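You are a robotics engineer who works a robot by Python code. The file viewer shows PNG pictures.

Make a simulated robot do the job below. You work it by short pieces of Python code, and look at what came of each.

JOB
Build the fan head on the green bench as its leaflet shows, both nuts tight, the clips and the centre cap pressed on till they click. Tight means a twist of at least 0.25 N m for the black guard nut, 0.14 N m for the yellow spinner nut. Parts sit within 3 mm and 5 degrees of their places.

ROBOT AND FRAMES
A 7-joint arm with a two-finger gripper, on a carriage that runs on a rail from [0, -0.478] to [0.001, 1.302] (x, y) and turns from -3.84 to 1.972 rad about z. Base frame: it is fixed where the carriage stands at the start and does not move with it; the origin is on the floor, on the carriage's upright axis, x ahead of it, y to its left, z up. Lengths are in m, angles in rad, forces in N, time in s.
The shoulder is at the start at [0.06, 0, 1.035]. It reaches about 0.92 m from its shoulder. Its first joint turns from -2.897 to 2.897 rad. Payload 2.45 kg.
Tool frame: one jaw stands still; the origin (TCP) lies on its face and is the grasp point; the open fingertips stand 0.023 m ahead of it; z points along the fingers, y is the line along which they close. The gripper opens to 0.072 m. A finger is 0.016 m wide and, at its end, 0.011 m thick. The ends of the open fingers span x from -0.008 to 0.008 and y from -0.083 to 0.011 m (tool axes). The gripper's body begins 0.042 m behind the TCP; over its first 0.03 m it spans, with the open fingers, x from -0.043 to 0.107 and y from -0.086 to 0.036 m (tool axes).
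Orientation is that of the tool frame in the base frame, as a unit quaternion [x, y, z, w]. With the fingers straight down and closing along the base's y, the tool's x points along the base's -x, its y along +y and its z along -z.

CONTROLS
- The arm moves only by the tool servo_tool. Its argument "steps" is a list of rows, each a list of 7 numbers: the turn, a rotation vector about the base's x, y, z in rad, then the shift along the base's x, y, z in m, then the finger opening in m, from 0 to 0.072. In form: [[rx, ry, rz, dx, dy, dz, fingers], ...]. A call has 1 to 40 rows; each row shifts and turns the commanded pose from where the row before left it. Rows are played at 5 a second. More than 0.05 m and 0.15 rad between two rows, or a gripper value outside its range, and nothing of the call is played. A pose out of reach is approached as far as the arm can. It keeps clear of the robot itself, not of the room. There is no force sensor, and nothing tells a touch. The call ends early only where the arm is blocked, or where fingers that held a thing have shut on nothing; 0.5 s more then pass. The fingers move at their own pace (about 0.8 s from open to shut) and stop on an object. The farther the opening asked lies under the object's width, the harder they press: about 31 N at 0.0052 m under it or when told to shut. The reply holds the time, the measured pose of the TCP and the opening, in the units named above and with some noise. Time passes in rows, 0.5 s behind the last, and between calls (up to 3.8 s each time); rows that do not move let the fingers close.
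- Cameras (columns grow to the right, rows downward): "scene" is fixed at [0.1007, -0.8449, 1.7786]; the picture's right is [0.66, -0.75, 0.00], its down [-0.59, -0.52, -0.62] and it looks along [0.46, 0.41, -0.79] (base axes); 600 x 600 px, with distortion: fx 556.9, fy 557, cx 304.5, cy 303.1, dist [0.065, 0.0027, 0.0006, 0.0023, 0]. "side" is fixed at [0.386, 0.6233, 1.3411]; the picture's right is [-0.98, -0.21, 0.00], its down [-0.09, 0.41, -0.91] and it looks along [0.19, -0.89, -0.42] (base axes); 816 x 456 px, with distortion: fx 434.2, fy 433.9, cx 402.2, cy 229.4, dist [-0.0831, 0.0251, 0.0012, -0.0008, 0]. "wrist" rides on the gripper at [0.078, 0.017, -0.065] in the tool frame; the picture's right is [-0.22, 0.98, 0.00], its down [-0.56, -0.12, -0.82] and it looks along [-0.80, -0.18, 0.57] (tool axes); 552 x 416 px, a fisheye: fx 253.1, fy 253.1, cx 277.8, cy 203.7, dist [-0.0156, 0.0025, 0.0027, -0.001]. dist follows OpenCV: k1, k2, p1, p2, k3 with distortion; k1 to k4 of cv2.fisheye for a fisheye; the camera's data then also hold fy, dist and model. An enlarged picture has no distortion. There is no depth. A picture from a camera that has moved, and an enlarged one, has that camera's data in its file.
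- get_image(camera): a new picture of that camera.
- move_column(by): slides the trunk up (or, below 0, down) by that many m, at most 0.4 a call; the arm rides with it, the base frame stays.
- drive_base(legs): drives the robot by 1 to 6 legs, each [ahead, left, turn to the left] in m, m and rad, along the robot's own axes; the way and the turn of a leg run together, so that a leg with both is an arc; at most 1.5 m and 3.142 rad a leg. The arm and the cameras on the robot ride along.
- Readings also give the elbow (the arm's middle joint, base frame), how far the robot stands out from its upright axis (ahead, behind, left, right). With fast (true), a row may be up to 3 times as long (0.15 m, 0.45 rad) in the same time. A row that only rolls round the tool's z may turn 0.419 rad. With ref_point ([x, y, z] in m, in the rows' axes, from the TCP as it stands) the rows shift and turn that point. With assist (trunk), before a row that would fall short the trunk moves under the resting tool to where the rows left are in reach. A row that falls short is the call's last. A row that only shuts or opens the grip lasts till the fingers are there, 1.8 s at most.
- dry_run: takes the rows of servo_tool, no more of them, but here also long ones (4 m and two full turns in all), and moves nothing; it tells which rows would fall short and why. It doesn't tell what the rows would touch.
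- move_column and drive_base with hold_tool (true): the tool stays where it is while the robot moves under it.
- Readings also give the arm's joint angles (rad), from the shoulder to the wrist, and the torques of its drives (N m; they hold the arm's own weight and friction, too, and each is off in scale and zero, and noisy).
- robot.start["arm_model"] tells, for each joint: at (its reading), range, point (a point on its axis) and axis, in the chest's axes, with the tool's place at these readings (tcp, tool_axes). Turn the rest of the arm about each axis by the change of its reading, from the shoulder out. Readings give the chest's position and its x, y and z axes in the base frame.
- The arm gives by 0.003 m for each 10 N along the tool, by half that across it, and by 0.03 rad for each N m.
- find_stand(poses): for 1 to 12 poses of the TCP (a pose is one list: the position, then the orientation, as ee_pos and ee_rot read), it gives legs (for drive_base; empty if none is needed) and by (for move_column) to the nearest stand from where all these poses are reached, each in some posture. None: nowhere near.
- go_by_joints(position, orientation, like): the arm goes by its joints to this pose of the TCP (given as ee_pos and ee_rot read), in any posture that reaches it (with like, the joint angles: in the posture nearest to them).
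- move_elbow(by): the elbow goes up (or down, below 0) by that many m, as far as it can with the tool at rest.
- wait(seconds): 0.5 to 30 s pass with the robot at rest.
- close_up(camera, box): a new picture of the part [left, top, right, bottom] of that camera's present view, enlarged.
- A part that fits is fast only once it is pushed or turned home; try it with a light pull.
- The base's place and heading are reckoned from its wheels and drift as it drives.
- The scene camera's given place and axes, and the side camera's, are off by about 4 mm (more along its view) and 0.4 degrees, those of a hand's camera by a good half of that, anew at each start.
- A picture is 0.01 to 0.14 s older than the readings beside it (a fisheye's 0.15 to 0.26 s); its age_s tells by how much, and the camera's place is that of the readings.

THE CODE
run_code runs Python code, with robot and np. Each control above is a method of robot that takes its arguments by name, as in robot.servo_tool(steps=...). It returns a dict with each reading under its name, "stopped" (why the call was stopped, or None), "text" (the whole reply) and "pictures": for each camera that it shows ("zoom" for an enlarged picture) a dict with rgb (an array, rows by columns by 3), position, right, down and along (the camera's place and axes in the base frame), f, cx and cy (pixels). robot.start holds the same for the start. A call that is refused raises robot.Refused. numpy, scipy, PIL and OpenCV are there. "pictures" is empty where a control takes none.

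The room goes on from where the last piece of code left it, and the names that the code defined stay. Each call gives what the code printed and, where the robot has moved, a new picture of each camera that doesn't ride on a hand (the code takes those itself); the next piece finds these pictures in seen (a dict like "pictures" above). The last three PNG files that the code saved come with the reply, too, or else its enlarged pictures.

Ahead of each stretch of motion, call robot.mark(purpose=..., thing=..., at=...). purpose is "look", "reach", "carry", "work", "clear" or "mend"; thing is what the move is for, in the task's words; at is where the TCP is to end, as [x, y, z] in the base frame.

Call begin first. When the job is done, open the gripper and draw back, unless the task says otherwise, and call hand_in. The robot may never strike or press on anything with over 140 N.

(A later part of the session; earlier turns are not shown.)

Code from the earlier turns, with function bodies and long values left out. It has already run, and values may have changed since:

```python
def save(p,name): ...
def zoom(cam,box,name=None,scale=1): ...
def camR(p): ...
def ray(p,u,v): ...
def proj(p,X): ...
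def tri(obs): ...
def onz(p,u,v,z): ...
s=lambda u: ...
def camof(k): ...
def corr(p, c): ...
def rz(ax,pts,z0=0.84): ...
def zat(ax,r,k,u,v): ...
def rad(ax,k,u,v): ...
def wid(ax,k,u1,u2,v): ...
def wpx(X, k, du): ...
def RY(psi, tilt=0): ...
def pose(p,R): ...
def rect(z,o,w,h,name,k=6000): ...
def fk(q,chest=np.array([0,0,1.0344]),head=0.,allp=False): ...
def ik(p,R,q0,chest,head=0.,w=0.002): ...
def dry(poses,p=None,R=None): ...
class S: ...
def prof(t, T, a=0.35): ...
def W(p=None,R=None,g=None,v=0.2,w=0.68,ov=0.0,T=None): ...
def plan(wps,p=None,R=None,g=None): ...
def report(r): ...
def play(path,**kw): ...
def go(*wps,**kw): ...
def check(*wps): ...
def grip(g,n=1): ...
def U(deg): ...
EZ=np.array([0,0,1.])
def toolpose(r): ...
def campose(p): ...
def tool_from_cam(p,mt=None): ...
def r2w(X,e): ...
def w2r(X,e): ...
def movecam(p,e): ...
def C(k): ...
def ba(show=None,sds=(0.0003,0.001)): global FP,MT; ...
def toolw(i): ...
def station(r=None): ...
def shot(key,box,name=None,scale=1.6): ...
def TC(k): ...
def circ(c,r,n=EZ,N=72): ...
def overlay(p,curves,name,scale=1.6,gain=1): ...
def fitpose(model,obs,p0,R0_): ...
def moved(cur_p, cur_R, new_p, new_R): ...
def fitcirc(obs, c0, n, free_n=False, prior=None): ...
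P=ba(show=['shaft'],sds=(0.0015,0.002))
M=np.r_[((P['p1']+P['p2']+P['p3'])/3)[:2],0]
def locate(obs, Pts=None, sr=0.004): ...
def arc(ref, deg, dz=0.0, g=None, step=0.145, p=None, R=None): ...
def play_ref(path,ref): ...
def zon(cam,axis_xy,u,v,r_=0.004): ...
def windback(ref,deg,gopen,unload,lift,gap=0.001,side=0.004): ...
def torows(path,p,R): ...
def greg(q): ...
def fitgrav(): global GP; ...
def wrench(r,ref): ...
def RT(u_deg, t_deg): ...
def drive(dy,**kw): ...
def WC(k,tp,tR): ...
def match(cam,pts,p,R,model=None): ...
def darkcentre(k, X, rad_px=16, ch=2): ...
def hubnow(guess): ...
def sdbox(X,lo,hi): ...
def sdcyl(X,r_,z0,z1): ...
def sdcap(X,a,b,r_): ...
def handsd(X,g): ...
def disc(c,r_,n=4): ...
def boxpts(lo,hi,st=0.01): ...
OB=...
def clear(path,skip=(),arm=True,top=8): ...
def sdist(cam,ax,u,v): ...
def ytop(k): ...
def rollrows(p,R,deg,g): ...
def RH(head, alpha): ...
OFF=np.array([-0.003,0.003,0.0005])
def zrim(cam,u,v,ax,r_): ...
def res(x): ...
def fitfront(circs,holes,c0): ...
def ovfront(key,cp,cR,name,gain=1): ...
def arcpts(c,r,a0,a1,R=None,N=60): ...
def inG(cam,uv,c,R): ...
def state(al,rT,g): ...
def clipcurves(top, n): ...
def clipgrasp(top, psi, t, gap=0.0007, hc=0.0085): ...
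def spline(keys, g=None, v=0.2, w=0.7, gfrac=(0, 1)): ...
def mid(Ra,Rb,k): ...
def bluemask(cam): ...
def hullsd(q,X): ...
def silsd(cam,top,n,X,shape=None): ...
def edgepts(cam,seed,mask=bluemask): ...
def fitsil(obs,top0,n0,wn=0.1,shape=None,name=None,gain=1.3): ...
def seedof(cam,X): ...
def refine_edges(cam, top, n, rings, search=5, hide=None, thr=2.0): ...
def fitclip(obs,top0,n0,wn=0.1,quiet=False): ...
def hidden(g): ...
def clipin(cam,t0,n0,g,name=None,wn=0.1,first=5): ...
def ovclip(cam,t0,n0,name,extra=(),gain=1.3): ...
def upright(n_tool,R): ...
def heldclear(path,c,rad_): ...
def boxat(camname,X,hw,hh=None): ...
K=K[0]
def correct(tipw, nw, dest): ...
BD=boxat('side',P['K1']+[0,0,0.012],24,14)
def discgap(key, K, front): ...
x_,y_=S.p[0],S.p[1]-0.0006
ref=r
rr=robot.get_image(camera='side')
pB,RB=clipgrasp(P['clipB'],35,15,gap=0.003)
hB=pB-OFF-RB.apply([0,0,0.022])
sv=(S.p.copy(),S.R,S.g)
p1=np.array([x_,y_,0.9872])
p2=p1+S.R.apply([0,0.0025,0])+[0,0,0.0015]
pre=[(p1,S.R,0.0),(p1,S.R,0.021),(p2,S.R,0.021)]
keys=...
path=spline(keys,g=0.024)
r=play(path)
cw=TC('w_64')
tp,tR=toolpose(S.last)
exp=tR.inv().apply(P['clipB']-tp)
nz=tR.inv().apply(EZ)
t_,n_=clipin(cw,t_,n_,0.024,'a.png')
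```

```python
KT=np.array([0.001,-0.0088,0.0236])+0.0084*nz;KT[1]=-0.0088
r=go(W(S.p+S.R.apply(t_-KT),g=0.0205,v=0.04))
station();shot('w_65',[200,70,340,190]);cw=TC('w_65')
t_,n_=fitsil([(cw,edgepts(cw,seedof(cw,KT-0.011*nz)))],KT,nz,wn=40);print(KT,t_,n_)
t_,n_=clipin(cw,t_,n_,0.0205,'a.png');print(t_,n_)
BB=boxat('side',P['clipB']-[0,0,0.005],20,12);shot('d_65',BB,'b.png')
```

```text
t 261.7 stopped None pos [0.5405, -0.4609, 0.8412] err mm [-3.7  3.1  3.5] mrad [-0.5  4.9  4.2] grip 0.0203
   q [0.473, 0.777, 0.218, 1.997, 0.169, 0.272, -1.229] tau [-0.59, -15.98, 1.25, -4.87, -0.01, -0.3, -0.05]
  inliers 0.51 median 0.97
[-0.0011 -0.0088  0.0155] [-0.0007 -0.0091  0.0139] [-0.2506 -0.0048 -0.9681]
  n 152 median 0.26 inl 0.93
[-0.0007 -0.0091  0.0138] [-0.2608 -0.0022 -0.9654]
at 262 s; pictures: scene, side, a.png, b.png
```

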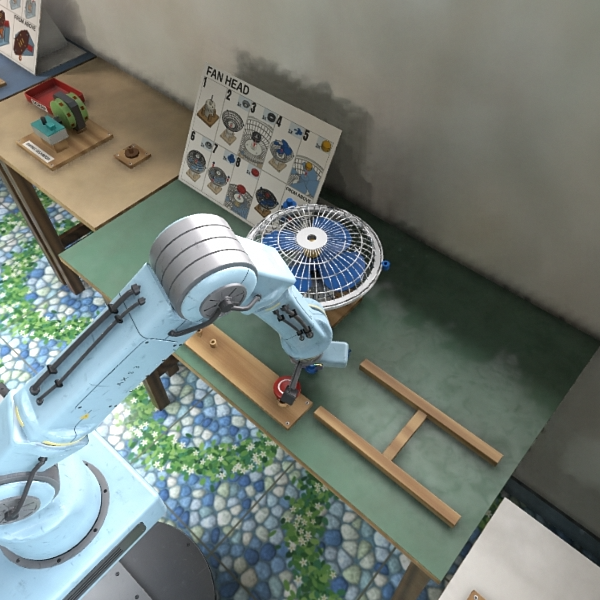

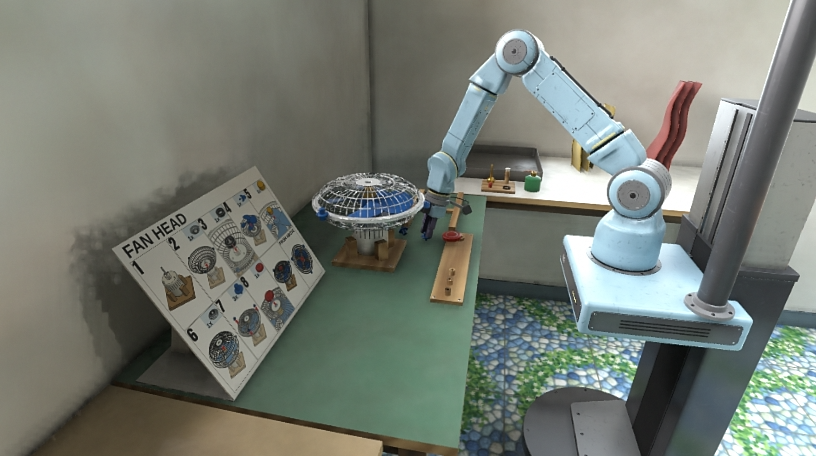

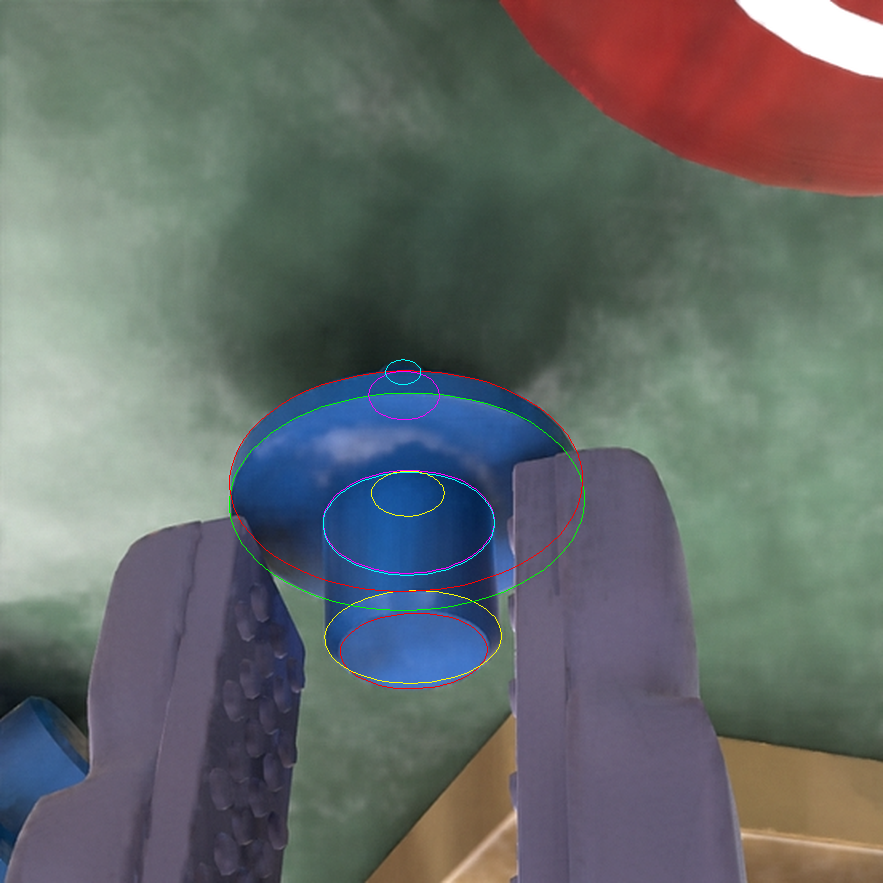

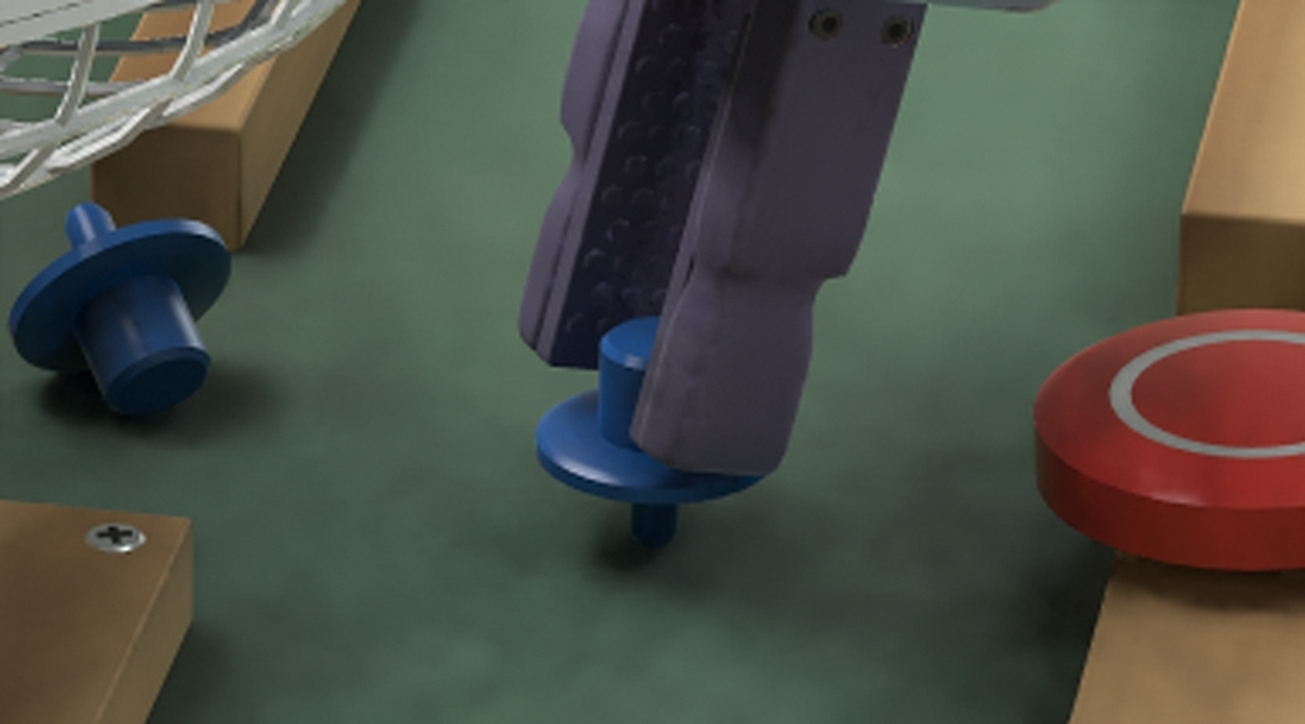

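```python
p_=S.p+S.R.apply([0,-0.0015,0])+[0,0,0.0005]
r=play([(p_,S.R,0.0205),(p_,S.R,0.0165),(p_,S.R,0.0)])
station();shot('w_66',[200,70,340,190]);cw=TC('w_66')
t0=t_.copy();t0[1]=-0.0063
CT,CN=clipin(cw,t0,n_,0.0123,first=9);CT,CN=clipin(cw,CT,CN,0.0123,'a.png');print(CT,CN)
shot('d_66',BB,'b.png')
```

```text
t 262.7 stopped None pos [0.5432, -0.4624, 0.8414] err mm [-1.9  2.8  3.2] mrad [-0.5  4.9  4.2] grip 0.0124
   q [0.473, 0.778, 0.218, 1.99, 0.166, 0.278, -1.23] tau [-0.38, -15.65, 1.64, -4.89, -0.03, -0.3, -0.09]
  n 71 median 0.39 inl 0.87
  n 66 median 0.31 inl 0.91
[-0.0024 -0.0071  0.0162] [-0.377  -0.0198 -0.926 ]
at 263 s; pictures: scene, side, a.png, b.png
```

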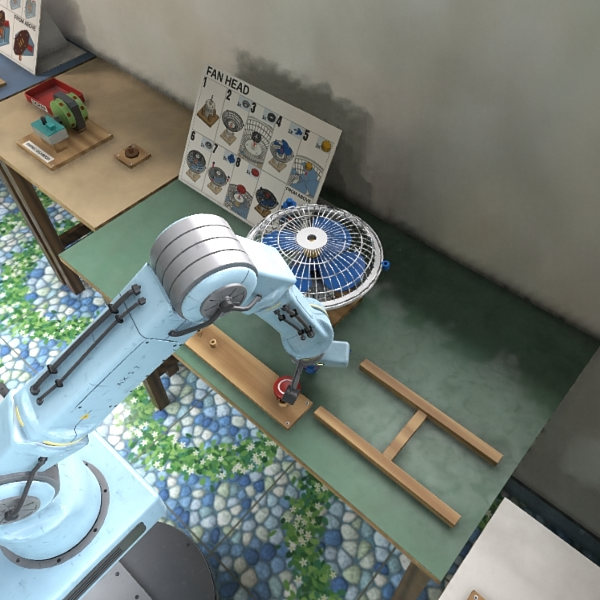

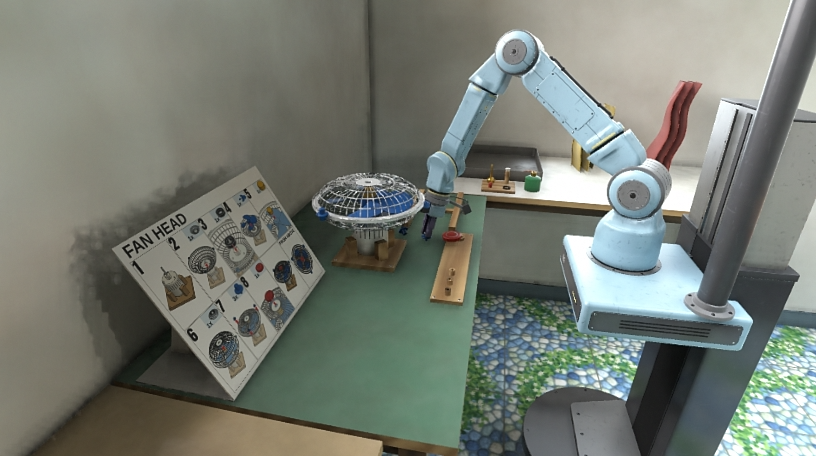

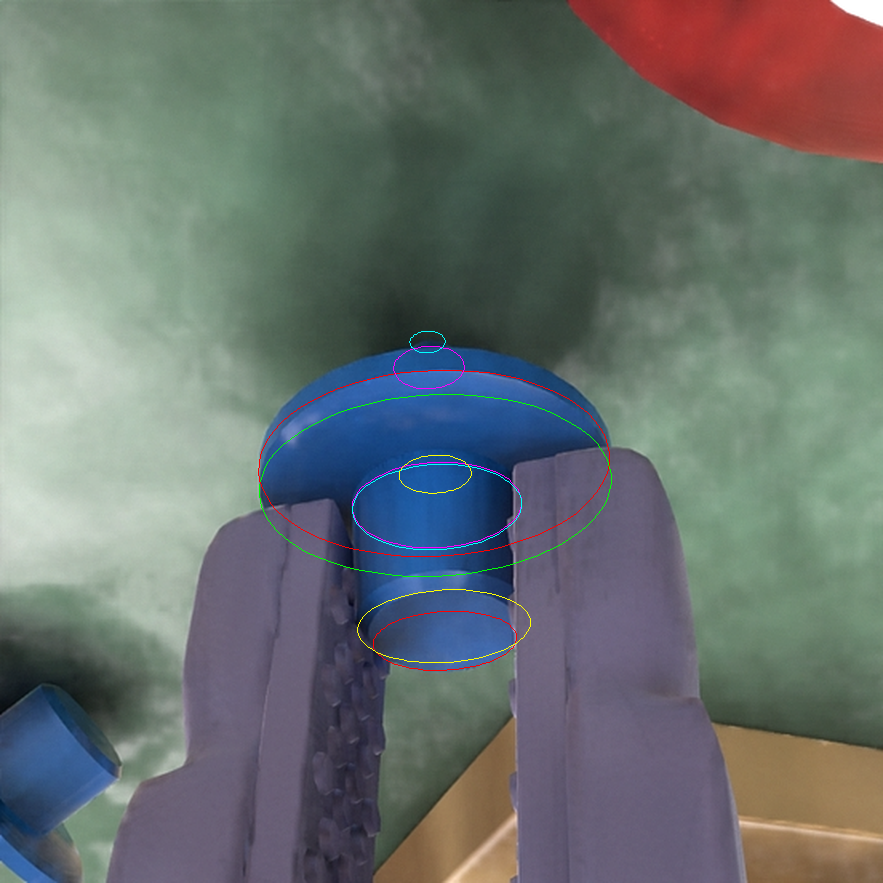

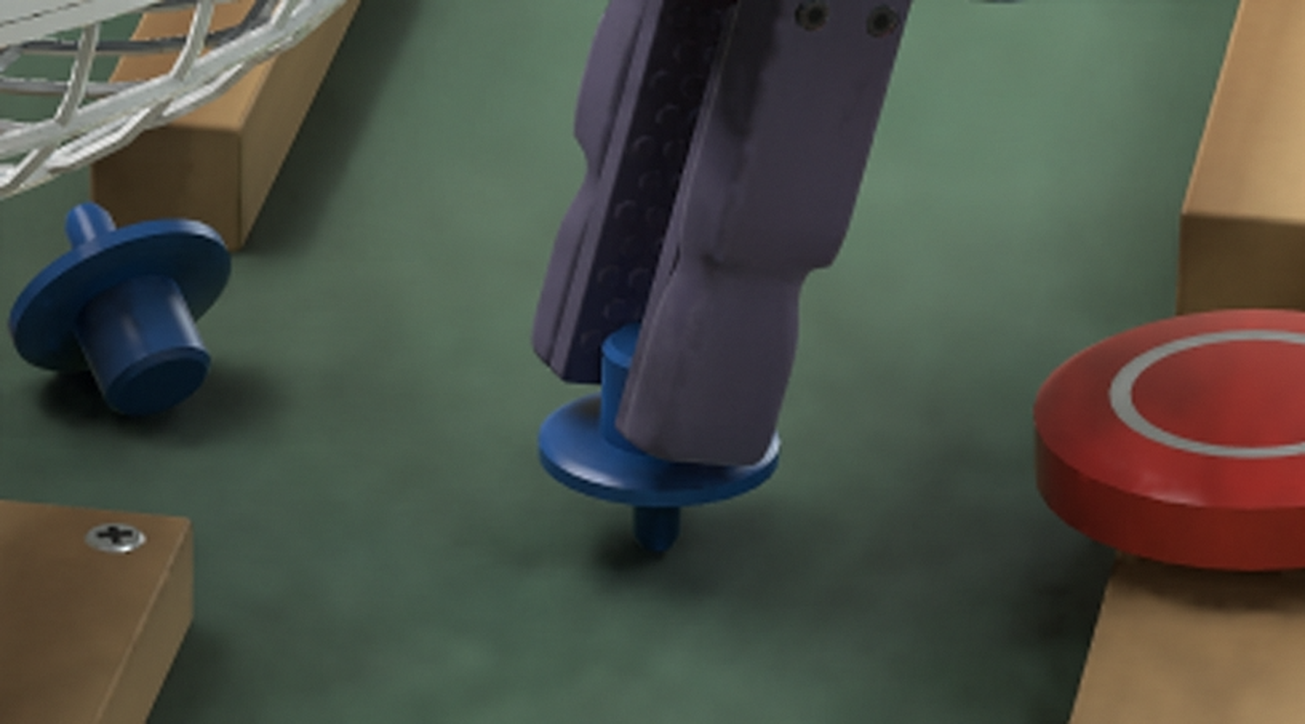

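```python
t0,n0=fitclip([(cw,0,0.0058,[(372,635),(443,592),(443,671)]),(cw,0.0012,0.007,[(443,570)]),(cw,0.015,0.0145,[(440,347),(260,460),(609,445)]),(cw,0.013,0.0145,[(440,370)])],KT,nz,wn=20)
CT,CN=clipin(cw,t0,n0,0.0123,'a.png');print(CT,CN)
K=P['K3'];OB.pop('clipB',None)
RK=upright(CN,RY(50,-15));pK=K+0.015*EZ-RK.apply(CT);hK=pK-OFF+[0,0,0.0185]
for psi in (35,50,70,85):
    R_=upright(CN,RY(psi,-15));p_=K+0.015*EZ-R_.apply(CT)-OFF;print(psi,end=' ');clear([(p_,R_,0.0124)],skip=('sock','rim'),top=3)
    print('   reach',np.linalg.norm(p_+[0,0,0.04]-R_.apply([0,0,0.1816])-[0.06,-0.352,1.035]))
```

```text
n 8 median 0.14 inl 0.88
  n 135 median 0.23 inl 0.94
[ 0.0001 -0.0065  0.0147] [-0.2355 -0.0015 -0.9719]
35 clearances mm: [(('front', 'F'), 2, 0), (('blade', 'F'), 17, 0), (('front', 'M'), 27, 0)] q end [ 0.26  0.96  0.05  0.96 -0.2   1.25 -1.24]
   reach 0.6910979576747814
50 clearances mm: [(('front', 'F'), 1, 0), (('blade', 'F'), 15, 0), (('front', 'M'), 24, 0)] q end [ 0.29  0.99  0.11  0.9  -0.25  1.36 -1.53]
   reach 0.6997793101691656
70 clearances mm: [(('front', 'F'), 1, 0), (('blade', 'F'), 15, 0), (('front', 'M'), 20, 0)] q end [ 0.31  1.05  0.15  0.76 -0.34  1.54 -1.93]
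   reach 0.7140747341803653
85 clearances mm: [(('front', 'F'), 3, 0), (('front', 'M'), 17, 0), (('blade', 'F'), 17, 0)] q end [ 0.3   1.12  0.14  0.63 -0.42  1.72 -2.25]
   reach 0.72581451298575
at 263 s; pictures: a.png
```

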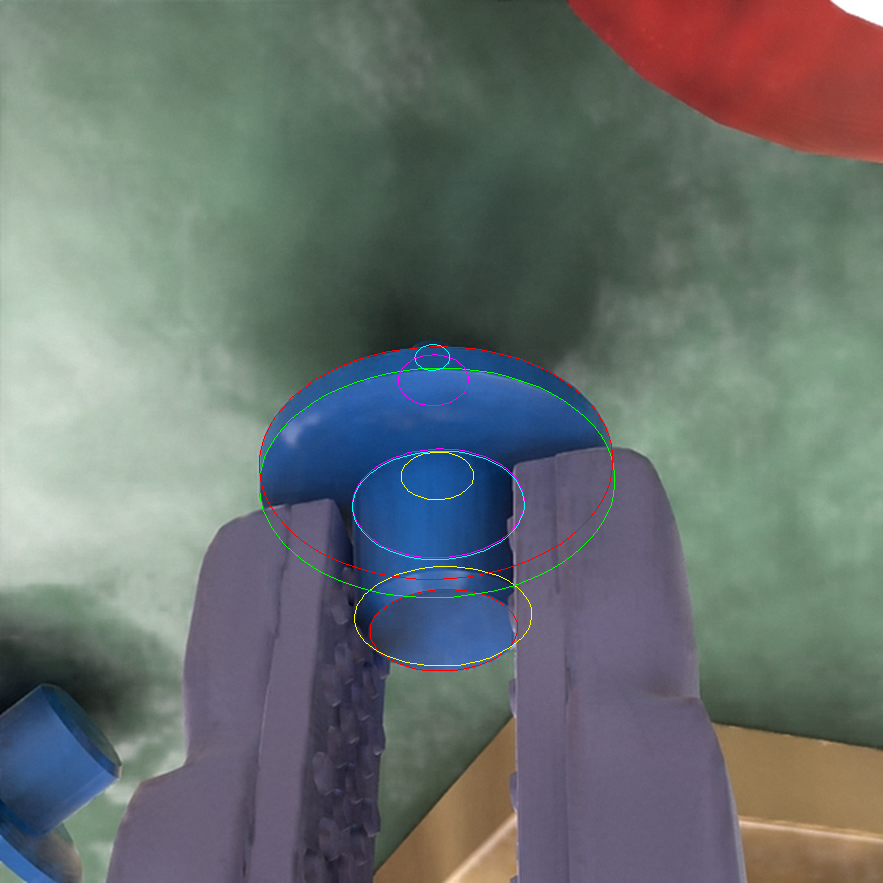

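```python
RK=upright(CN,RY(32,-15));pK=K+0.015*EZ-RK.apply(CT);hK=pK-OFF+[0,0,0.019]
keys=[(S.p-S.R.apply([0,0,0.065])+0.005*U(221),S.R),(M+0.205*U(230)+[0,0,1.0],mid(S.R,RK,0.3)),(M+0.175*U(265)+[0,0,1.042],mid(S.R,RK,0.7)),(hK+[0,-0.002,0.02],RK),(hK,RK)]
path=spline(keys);txt=robot.dry_run(steps=torows(path,S.p,S.R))['text'];print(len(path),txt)
clear(path);heldclear(path,CT-0.014*CN,0.0145)
assert txt.startswith('every row')
robot.mark(purpose='carry',thing='second clip',at=list(pK))
r=play(path)
station();BD=boxat('side',K+[0,0,0.012],18,11);BS=boxat('scene',K+[0,0,0.012],16)
shot('w_67',[200,70,340,190],'a.png');shot('d_67',BD,'b.png');shot('s_67',BS,'c.png')
```

```text
14 every row is in reach
clearances mm: [(('front', 'F'), 9, 13), (('bench', 'M'), 19, 0), (('bench', 'F'), 19, 0), (('rim', 'wrist'), 20, 0), (('front', 'M'), 20, 13), (('rim', 'box'), 22, 0), (('rim', 'flange'), 22, 0), (('cap', 'F'), 23, 1)] q end [ 0.27  0.94  0.08  0.95 -0.25  1.28 -1.17]
held: [(1, 'bench', 0), (6, 'rim', 13), (7, 'sock', 13), (9, 'rim', 12), (10, 'front', 13), (10, 'sock', 12), (11, 'front', 12), (18, 'bench', 1), (22, 'front', 11), (23, 'cap', 1)]
t 265.8 stopped None pos [0.7457, -0.4739, 1.0101] err mm [-2.8  3.4  3.8] mrad [-3.9  3.1  8.8] grip 0.0124
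   q [0.258, 0.923, 0.072, 0.965, -0.239, 1.283, -1.183] tau [0.37, -20.62, 0.64, -8.76, 0.03, -0.35, -0.12]
at 266 s; pictures: scene, side, a.png, b.png, c.png
```

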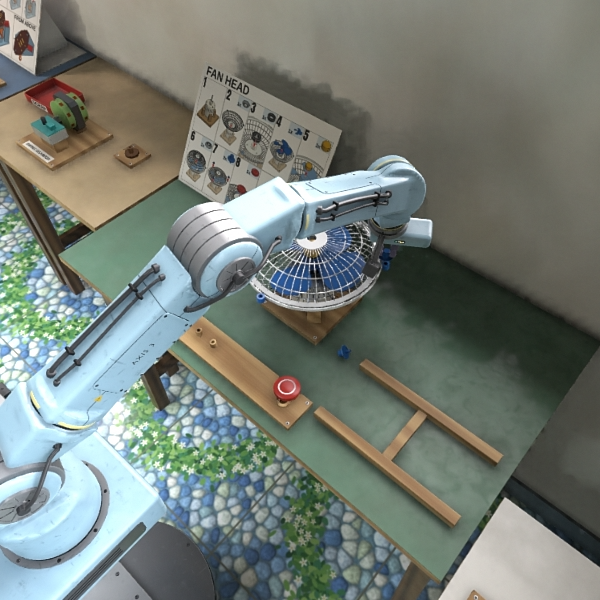

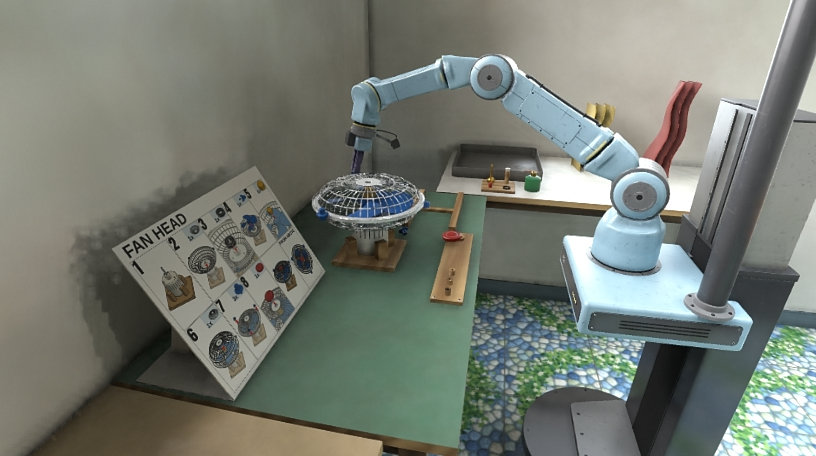

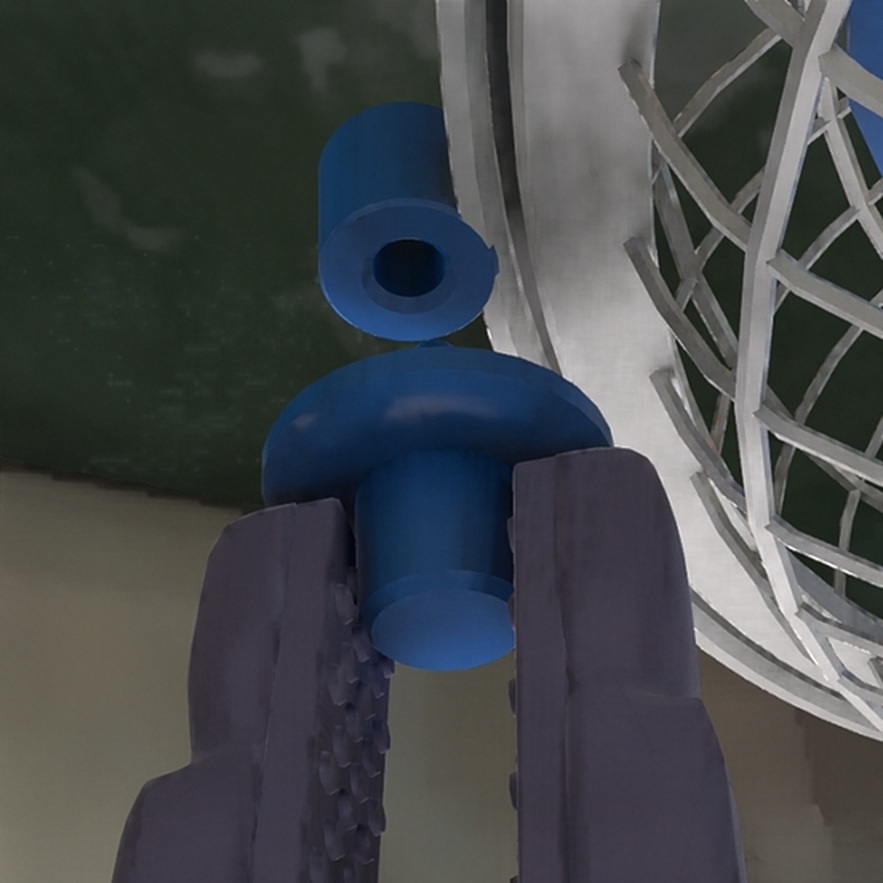

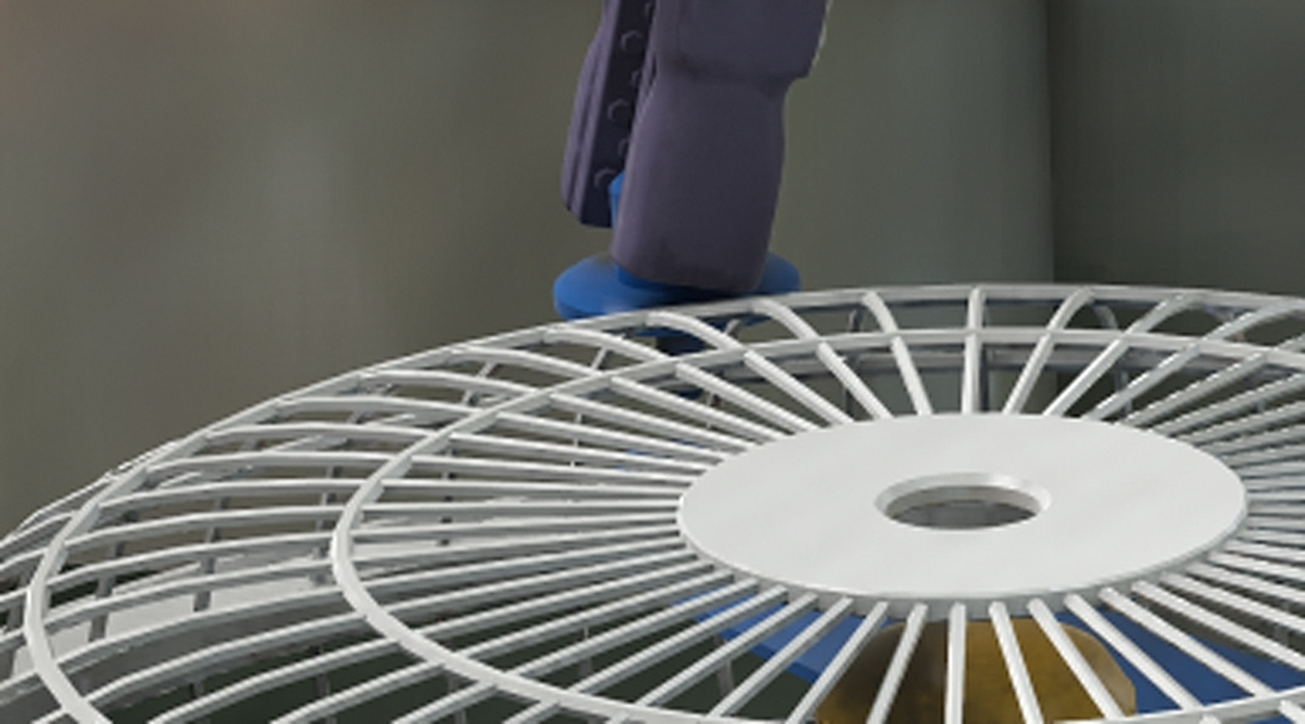

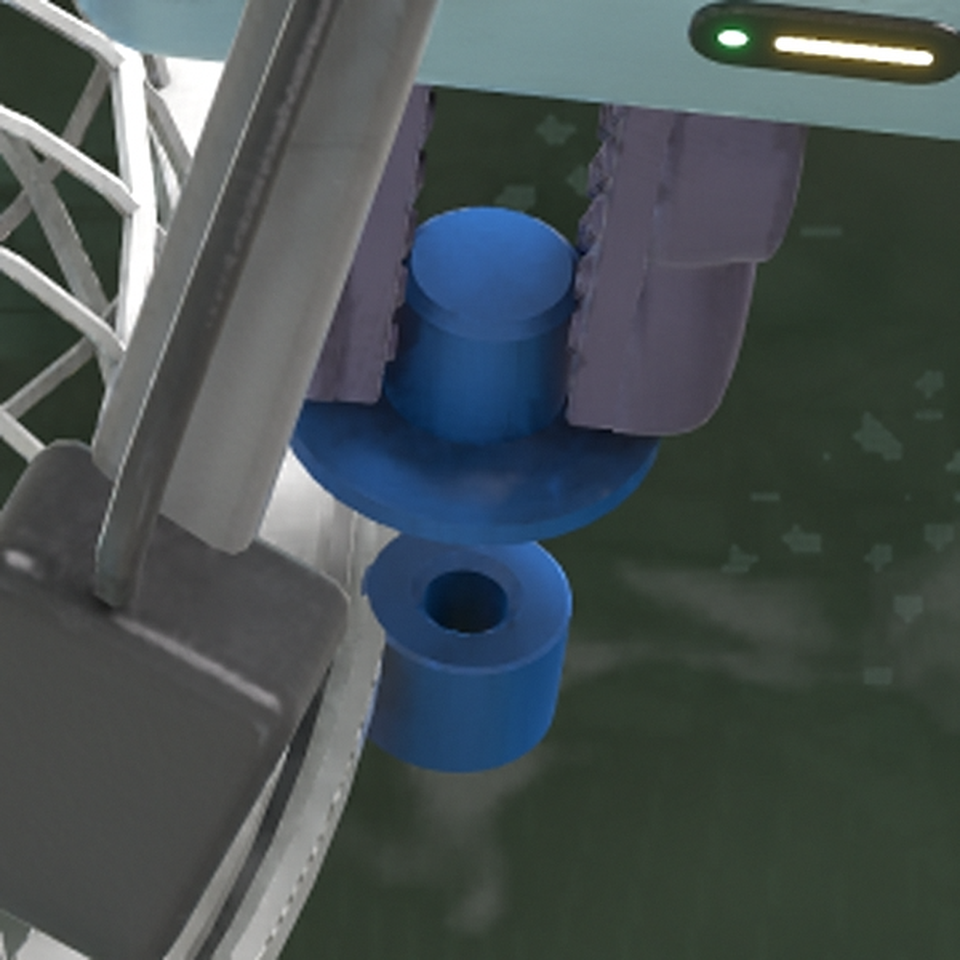

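```python
cs,cd,cw=C('s_67'),C('d_67'),TC('w_67');tp,tR=toolpose(S.last)
print('socket in scene',seedof(cs,K)-0.5,'in side',seedof(cd,K)-0.5)
tw,nw=fitclip([(cs,0,0,[(491,264)]),(cd,0.013,0.0145,[(554,286),(800,275)]),(cd,0.0012,0.007,[(611,186)]),(cd,0.0275,0,[(682,392)]),(cs,0.015,0.0145,[(470,545),(292,440),(657,460),(350,507),(600,518)])],K+[0,0,0.035],EZ,wn=5);print(tw,nw,'tip-socket',tw-0.0275*nw-K)
CT,CN=clipin(cw,CT,CN,0.0123);print(CT,CN,tR.apply(CN))
nz=tR.inv().apply(EZ);kt=fitcirc([(cw,0.00787,0,[(319,270),(408,200),(408,341),(494,280)])],CT-0.033*CN,nz);print(kt,'tip-socket (wrist)',tR.apply(CT-0.0275*CN-kt))
ovclip(cd,tw,nw,'a.png',[circ(K,0.008)],gain=1);ovclip(cs,tw,nw,'b.png',[circ(K,0.008),circ(K,0.00435)],gain=1.3)
```

```text
socket in scene [467.6531 595.6506] in side [681.3428 459.8302]
  n 12 median 0.28 inl 1.0
[ 0.7508 -0.476   0.9948] [-0.0091  0.0377  0.9992] tip-socket [-0.0008  0.001   0.0088]
  n 127 median 0.22 inl 0.89
[ 0.0002 -0.0063  0.0146] [-0.2386 -0.0073 -0.9711] [0.0089 0.0008 1.    ]
  circle res mm [-0.06  0.05  0.06 -0.06]
[ 0.0086 -0.0086  0.0517] tip-socket (wrist) [-0.0019  0.0017  0.0105]
at 266 s; pictures: a.png, b.png
```

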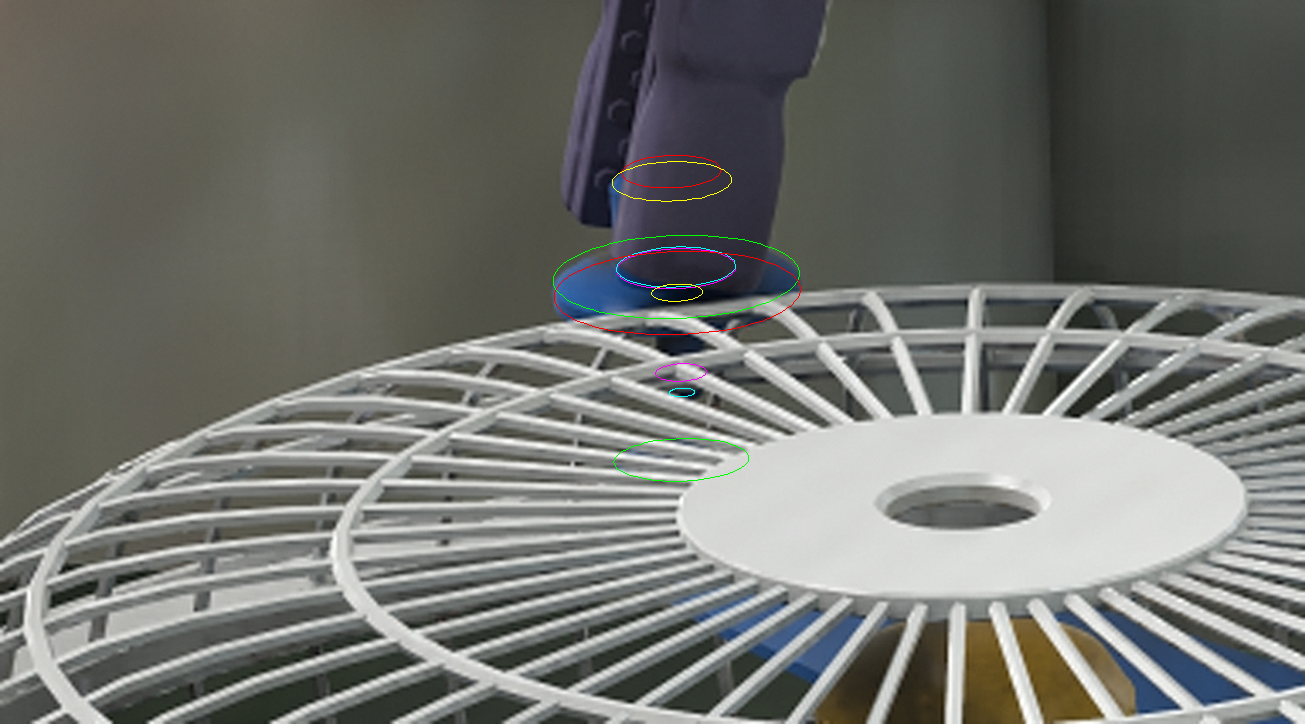

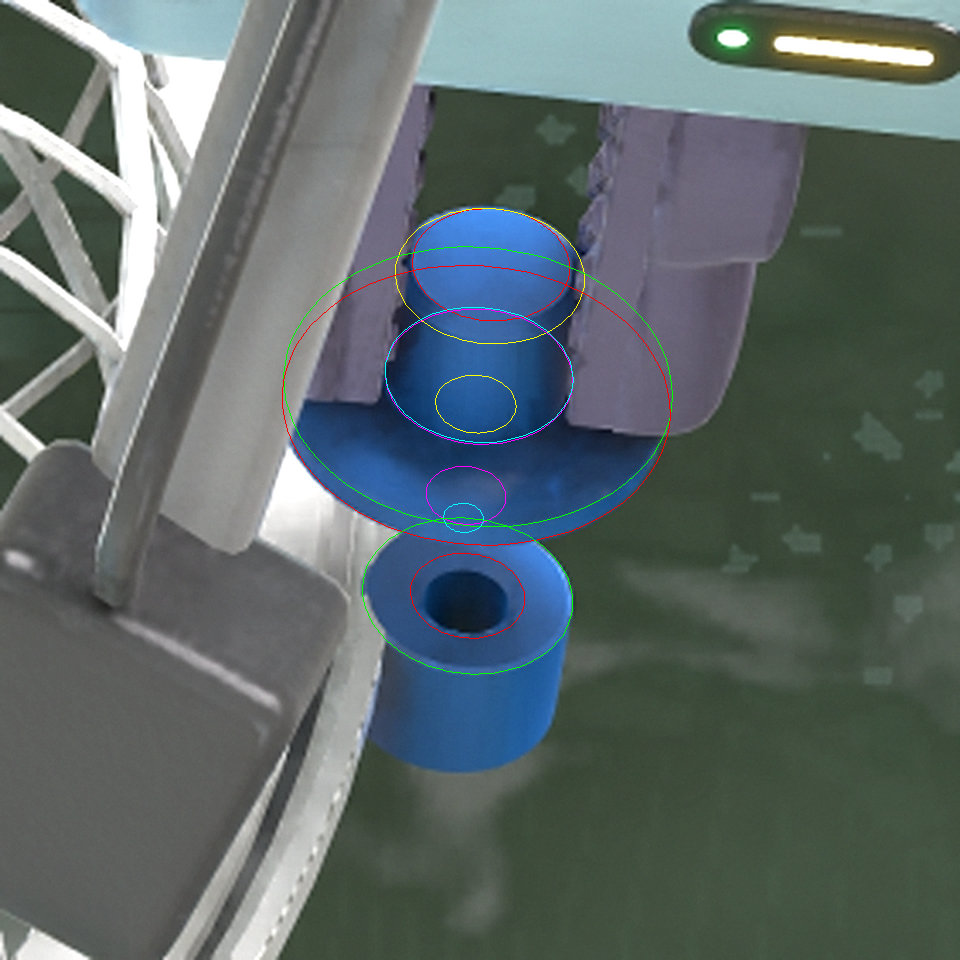

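```python
tipw=K+[-0.001,0.0015,0.009];nw=np.array([0.0,0.008,1.0])
p_,R_=correct(tipw,nw,K+[0,0,0.003]);ref=S.last
def dtau(r): d=np.array(r['joint torques'])-ref['joint torques'];print('dtau',np.round(d,2));return d
r=go(W(p_,R_,v=0.015),W(p_-[0,0,0.009],v=0.015,ov=0.3));d=dtau(r)
if d[1]<1.5: r=go(W(S.p-[0,0,0.005],v=0.015));d=dtau(r)
station();shot('w_68',[200,70,340,190],'a.png');shot('d_68',BD,'b.png');shot('s_68',BS)
ovclip(C('s_68'),K+[0,0,0.0152],EZ,'c.png')
```

```text
t 267.7 stopped None pos [0.7473, -0.4752, 0.9938] err mm [-2.2  3.9  2.5] mrad [-3.7  9.5 12. ] grip 0.0124
   q [0.265, 0.944, 0.077, 0.97, -0.229, 1.258, -1.182] tau [-0.3, -20.29, 0.73, -9.02, 0.02, -0.23, -0.11]
dtau [-0.67  0.33  0.09 -0.26 -0.01  0.12  0.01]
t 268.9 stopped None pos [0.7464, -0.4766, 0.9908] err mm [-3.1  2.5  4.5] mrad [-5.1  0.9  9.3] grip 0.0124
   q [0.269, 0.942, 0.08, 0.986, -0.22, 1.236, -1.18] tau [1.6, -19.27, 0.15, -6.92, -0.29, 0.2, -0.04]
dtau [ 1.23  1.35 -0.49  1.84 -0.32  0.55  0.08]
at 269 s; pictures: scene, side, a.png, b.png, c.png
```

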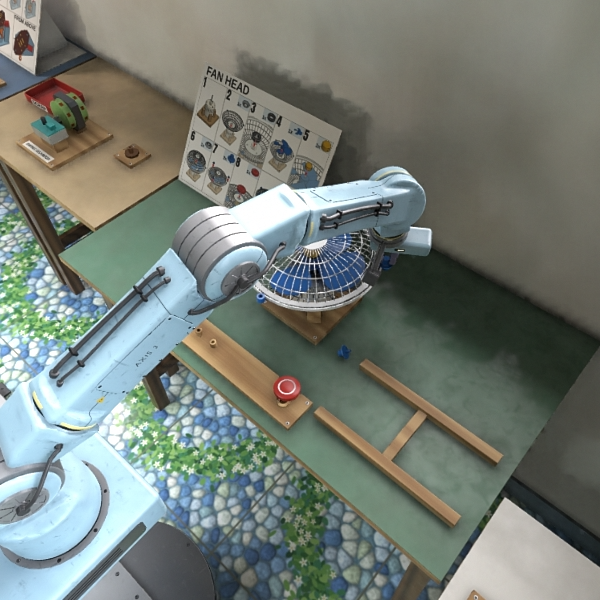

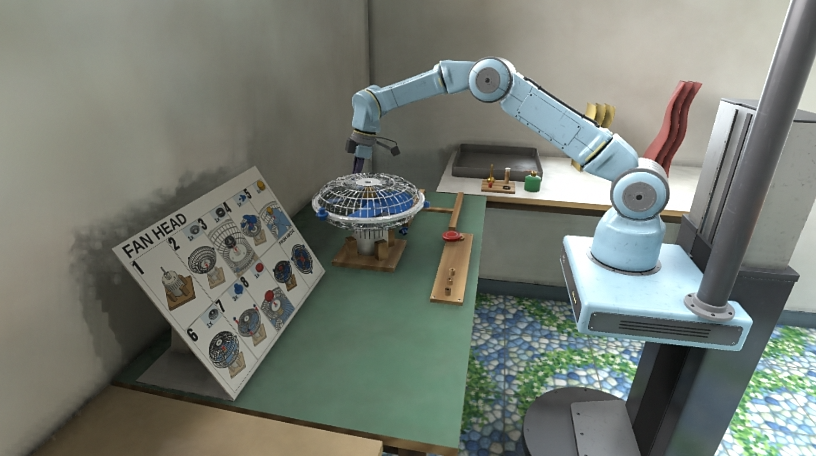

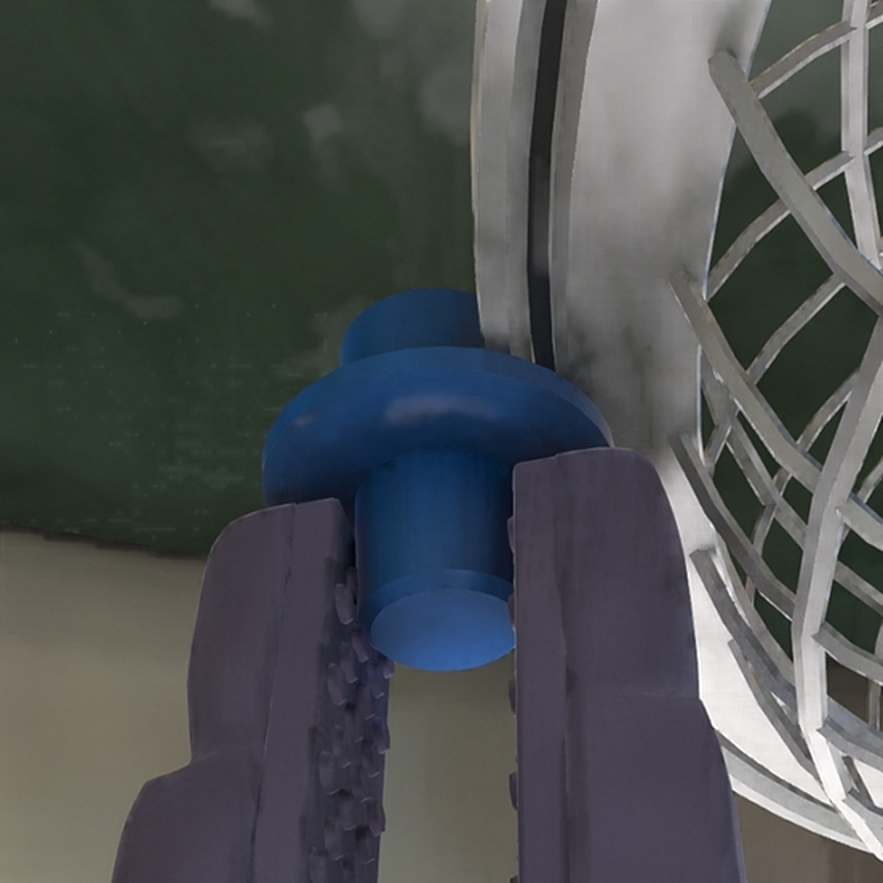

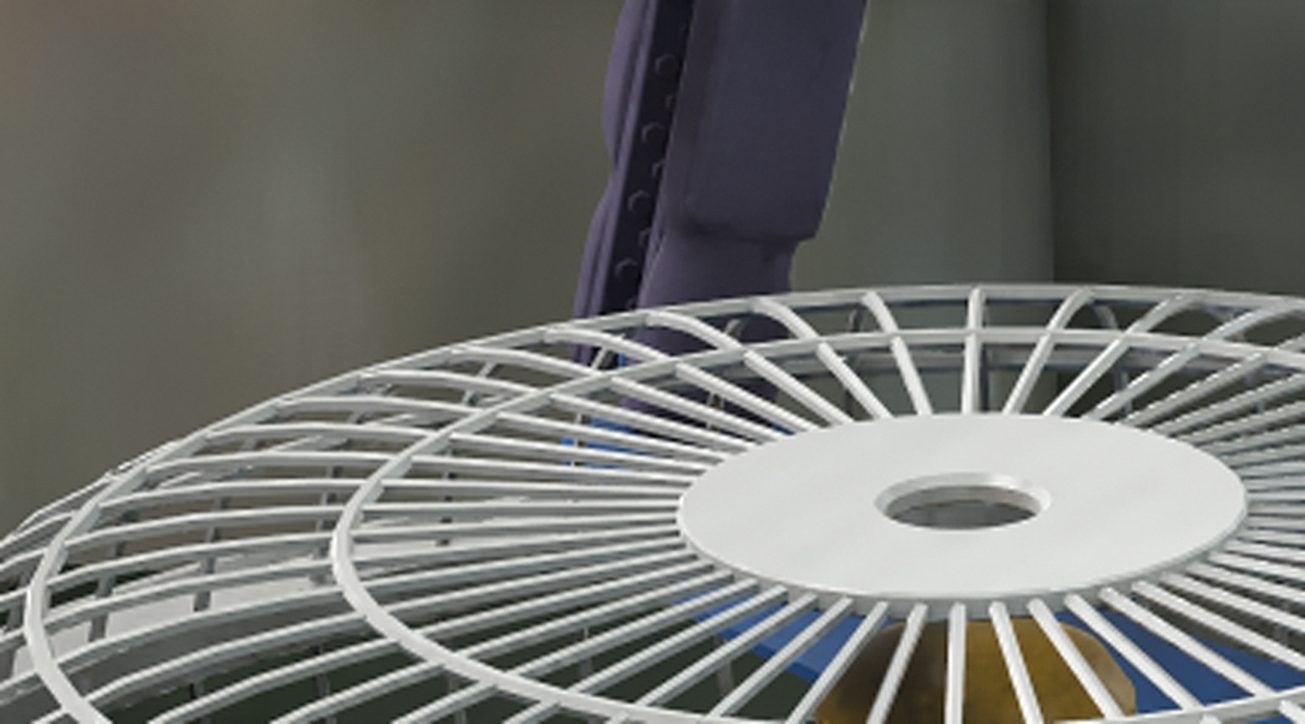

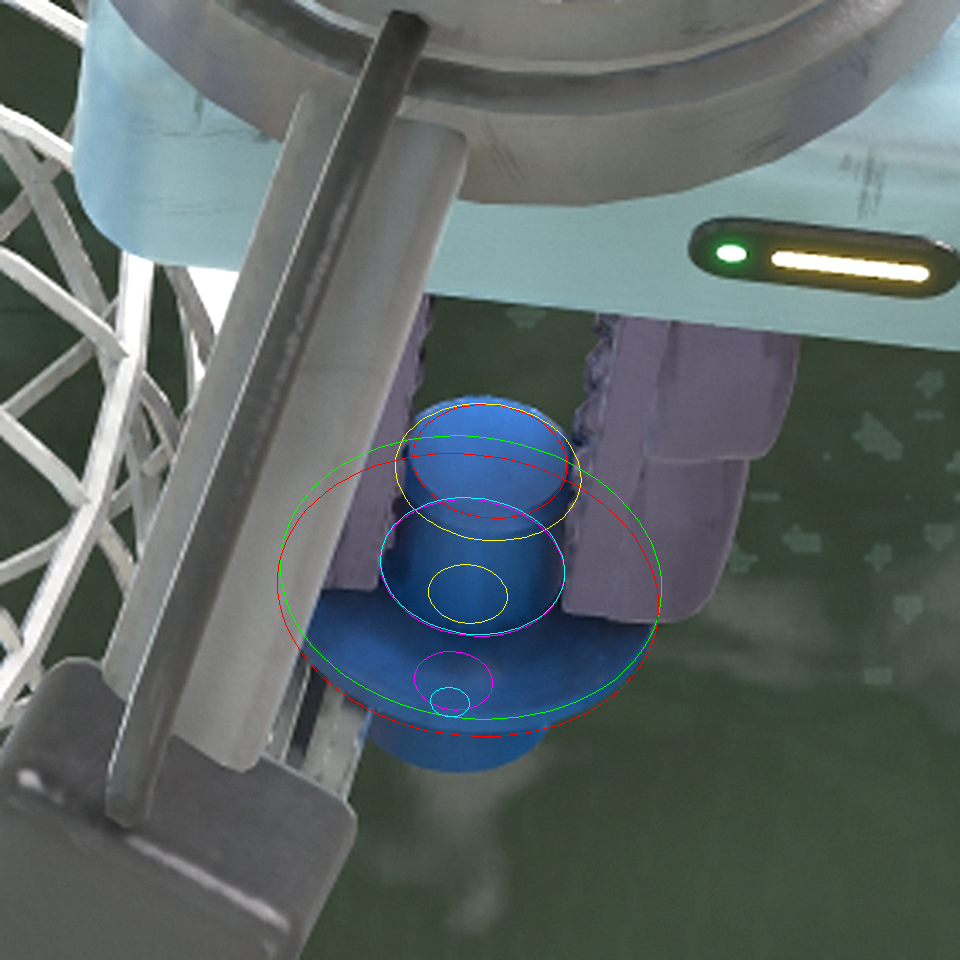

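```python
robot.mark(purpose='work',thing='second clip',at=list(pK))
x_,y_=S.p[0],S.p[1]-0.0003;zfree=S.p[2]+0.0015
r=go(W([x_,y_,zfree-0.013],v=0.02));d=dtau(r);shot('s_69',BS);ovclip(C('s_69'),K+[0,0,0.0152],EZ,'a.png')
zpress=r['ee_pos'][2]
if not r['stopped']:
    zfree+=min(0,zpress-0.9908+0.0002)
    r=go(W([x_,y_,zfree+0.003],v=0.025));d=dtau(r)
station();shot('s_70',BS);ovclip(C('s_70'),K+[0,0,0.0152],EZ,'b.png')
```

```text
t 270.1 stopped None pos [0.7461, -0.4766, 0.9907] err mm [-3.4  2.8 15.9] mrad [-6.7 -7.9  8.6] grip 0.0124
   q [0.269, 0.942, 0.082, 0.991, -0.215, 1.216, -1.175] tau [-0.16, -8.26, -1.0, -0.07, -0.76, 0.27, -0.01]
dtau [-0.53 12.36 -1.64  8.69 -0.79  0.62  0.11]
t 271.6 stopped None pos [0.7464, -0.4766, 0.9908] err mm [-3.1  2.8 -0. ] mrad [-4.3  5.5  9.1] grip 0.0124
   q [0.267, 0.944, 0.079, 0.979, -0.225, 1.246, -1.18] tau [1.39, -23.15, 0.56, -11.36, 0.01, -0.41, -0.08]
dtau [ 1.02 -2.53 -0.08 -2.6  -0.02 -0.06  0.04]
at 272 s; pictures: scene, side, a.png, b.png
```

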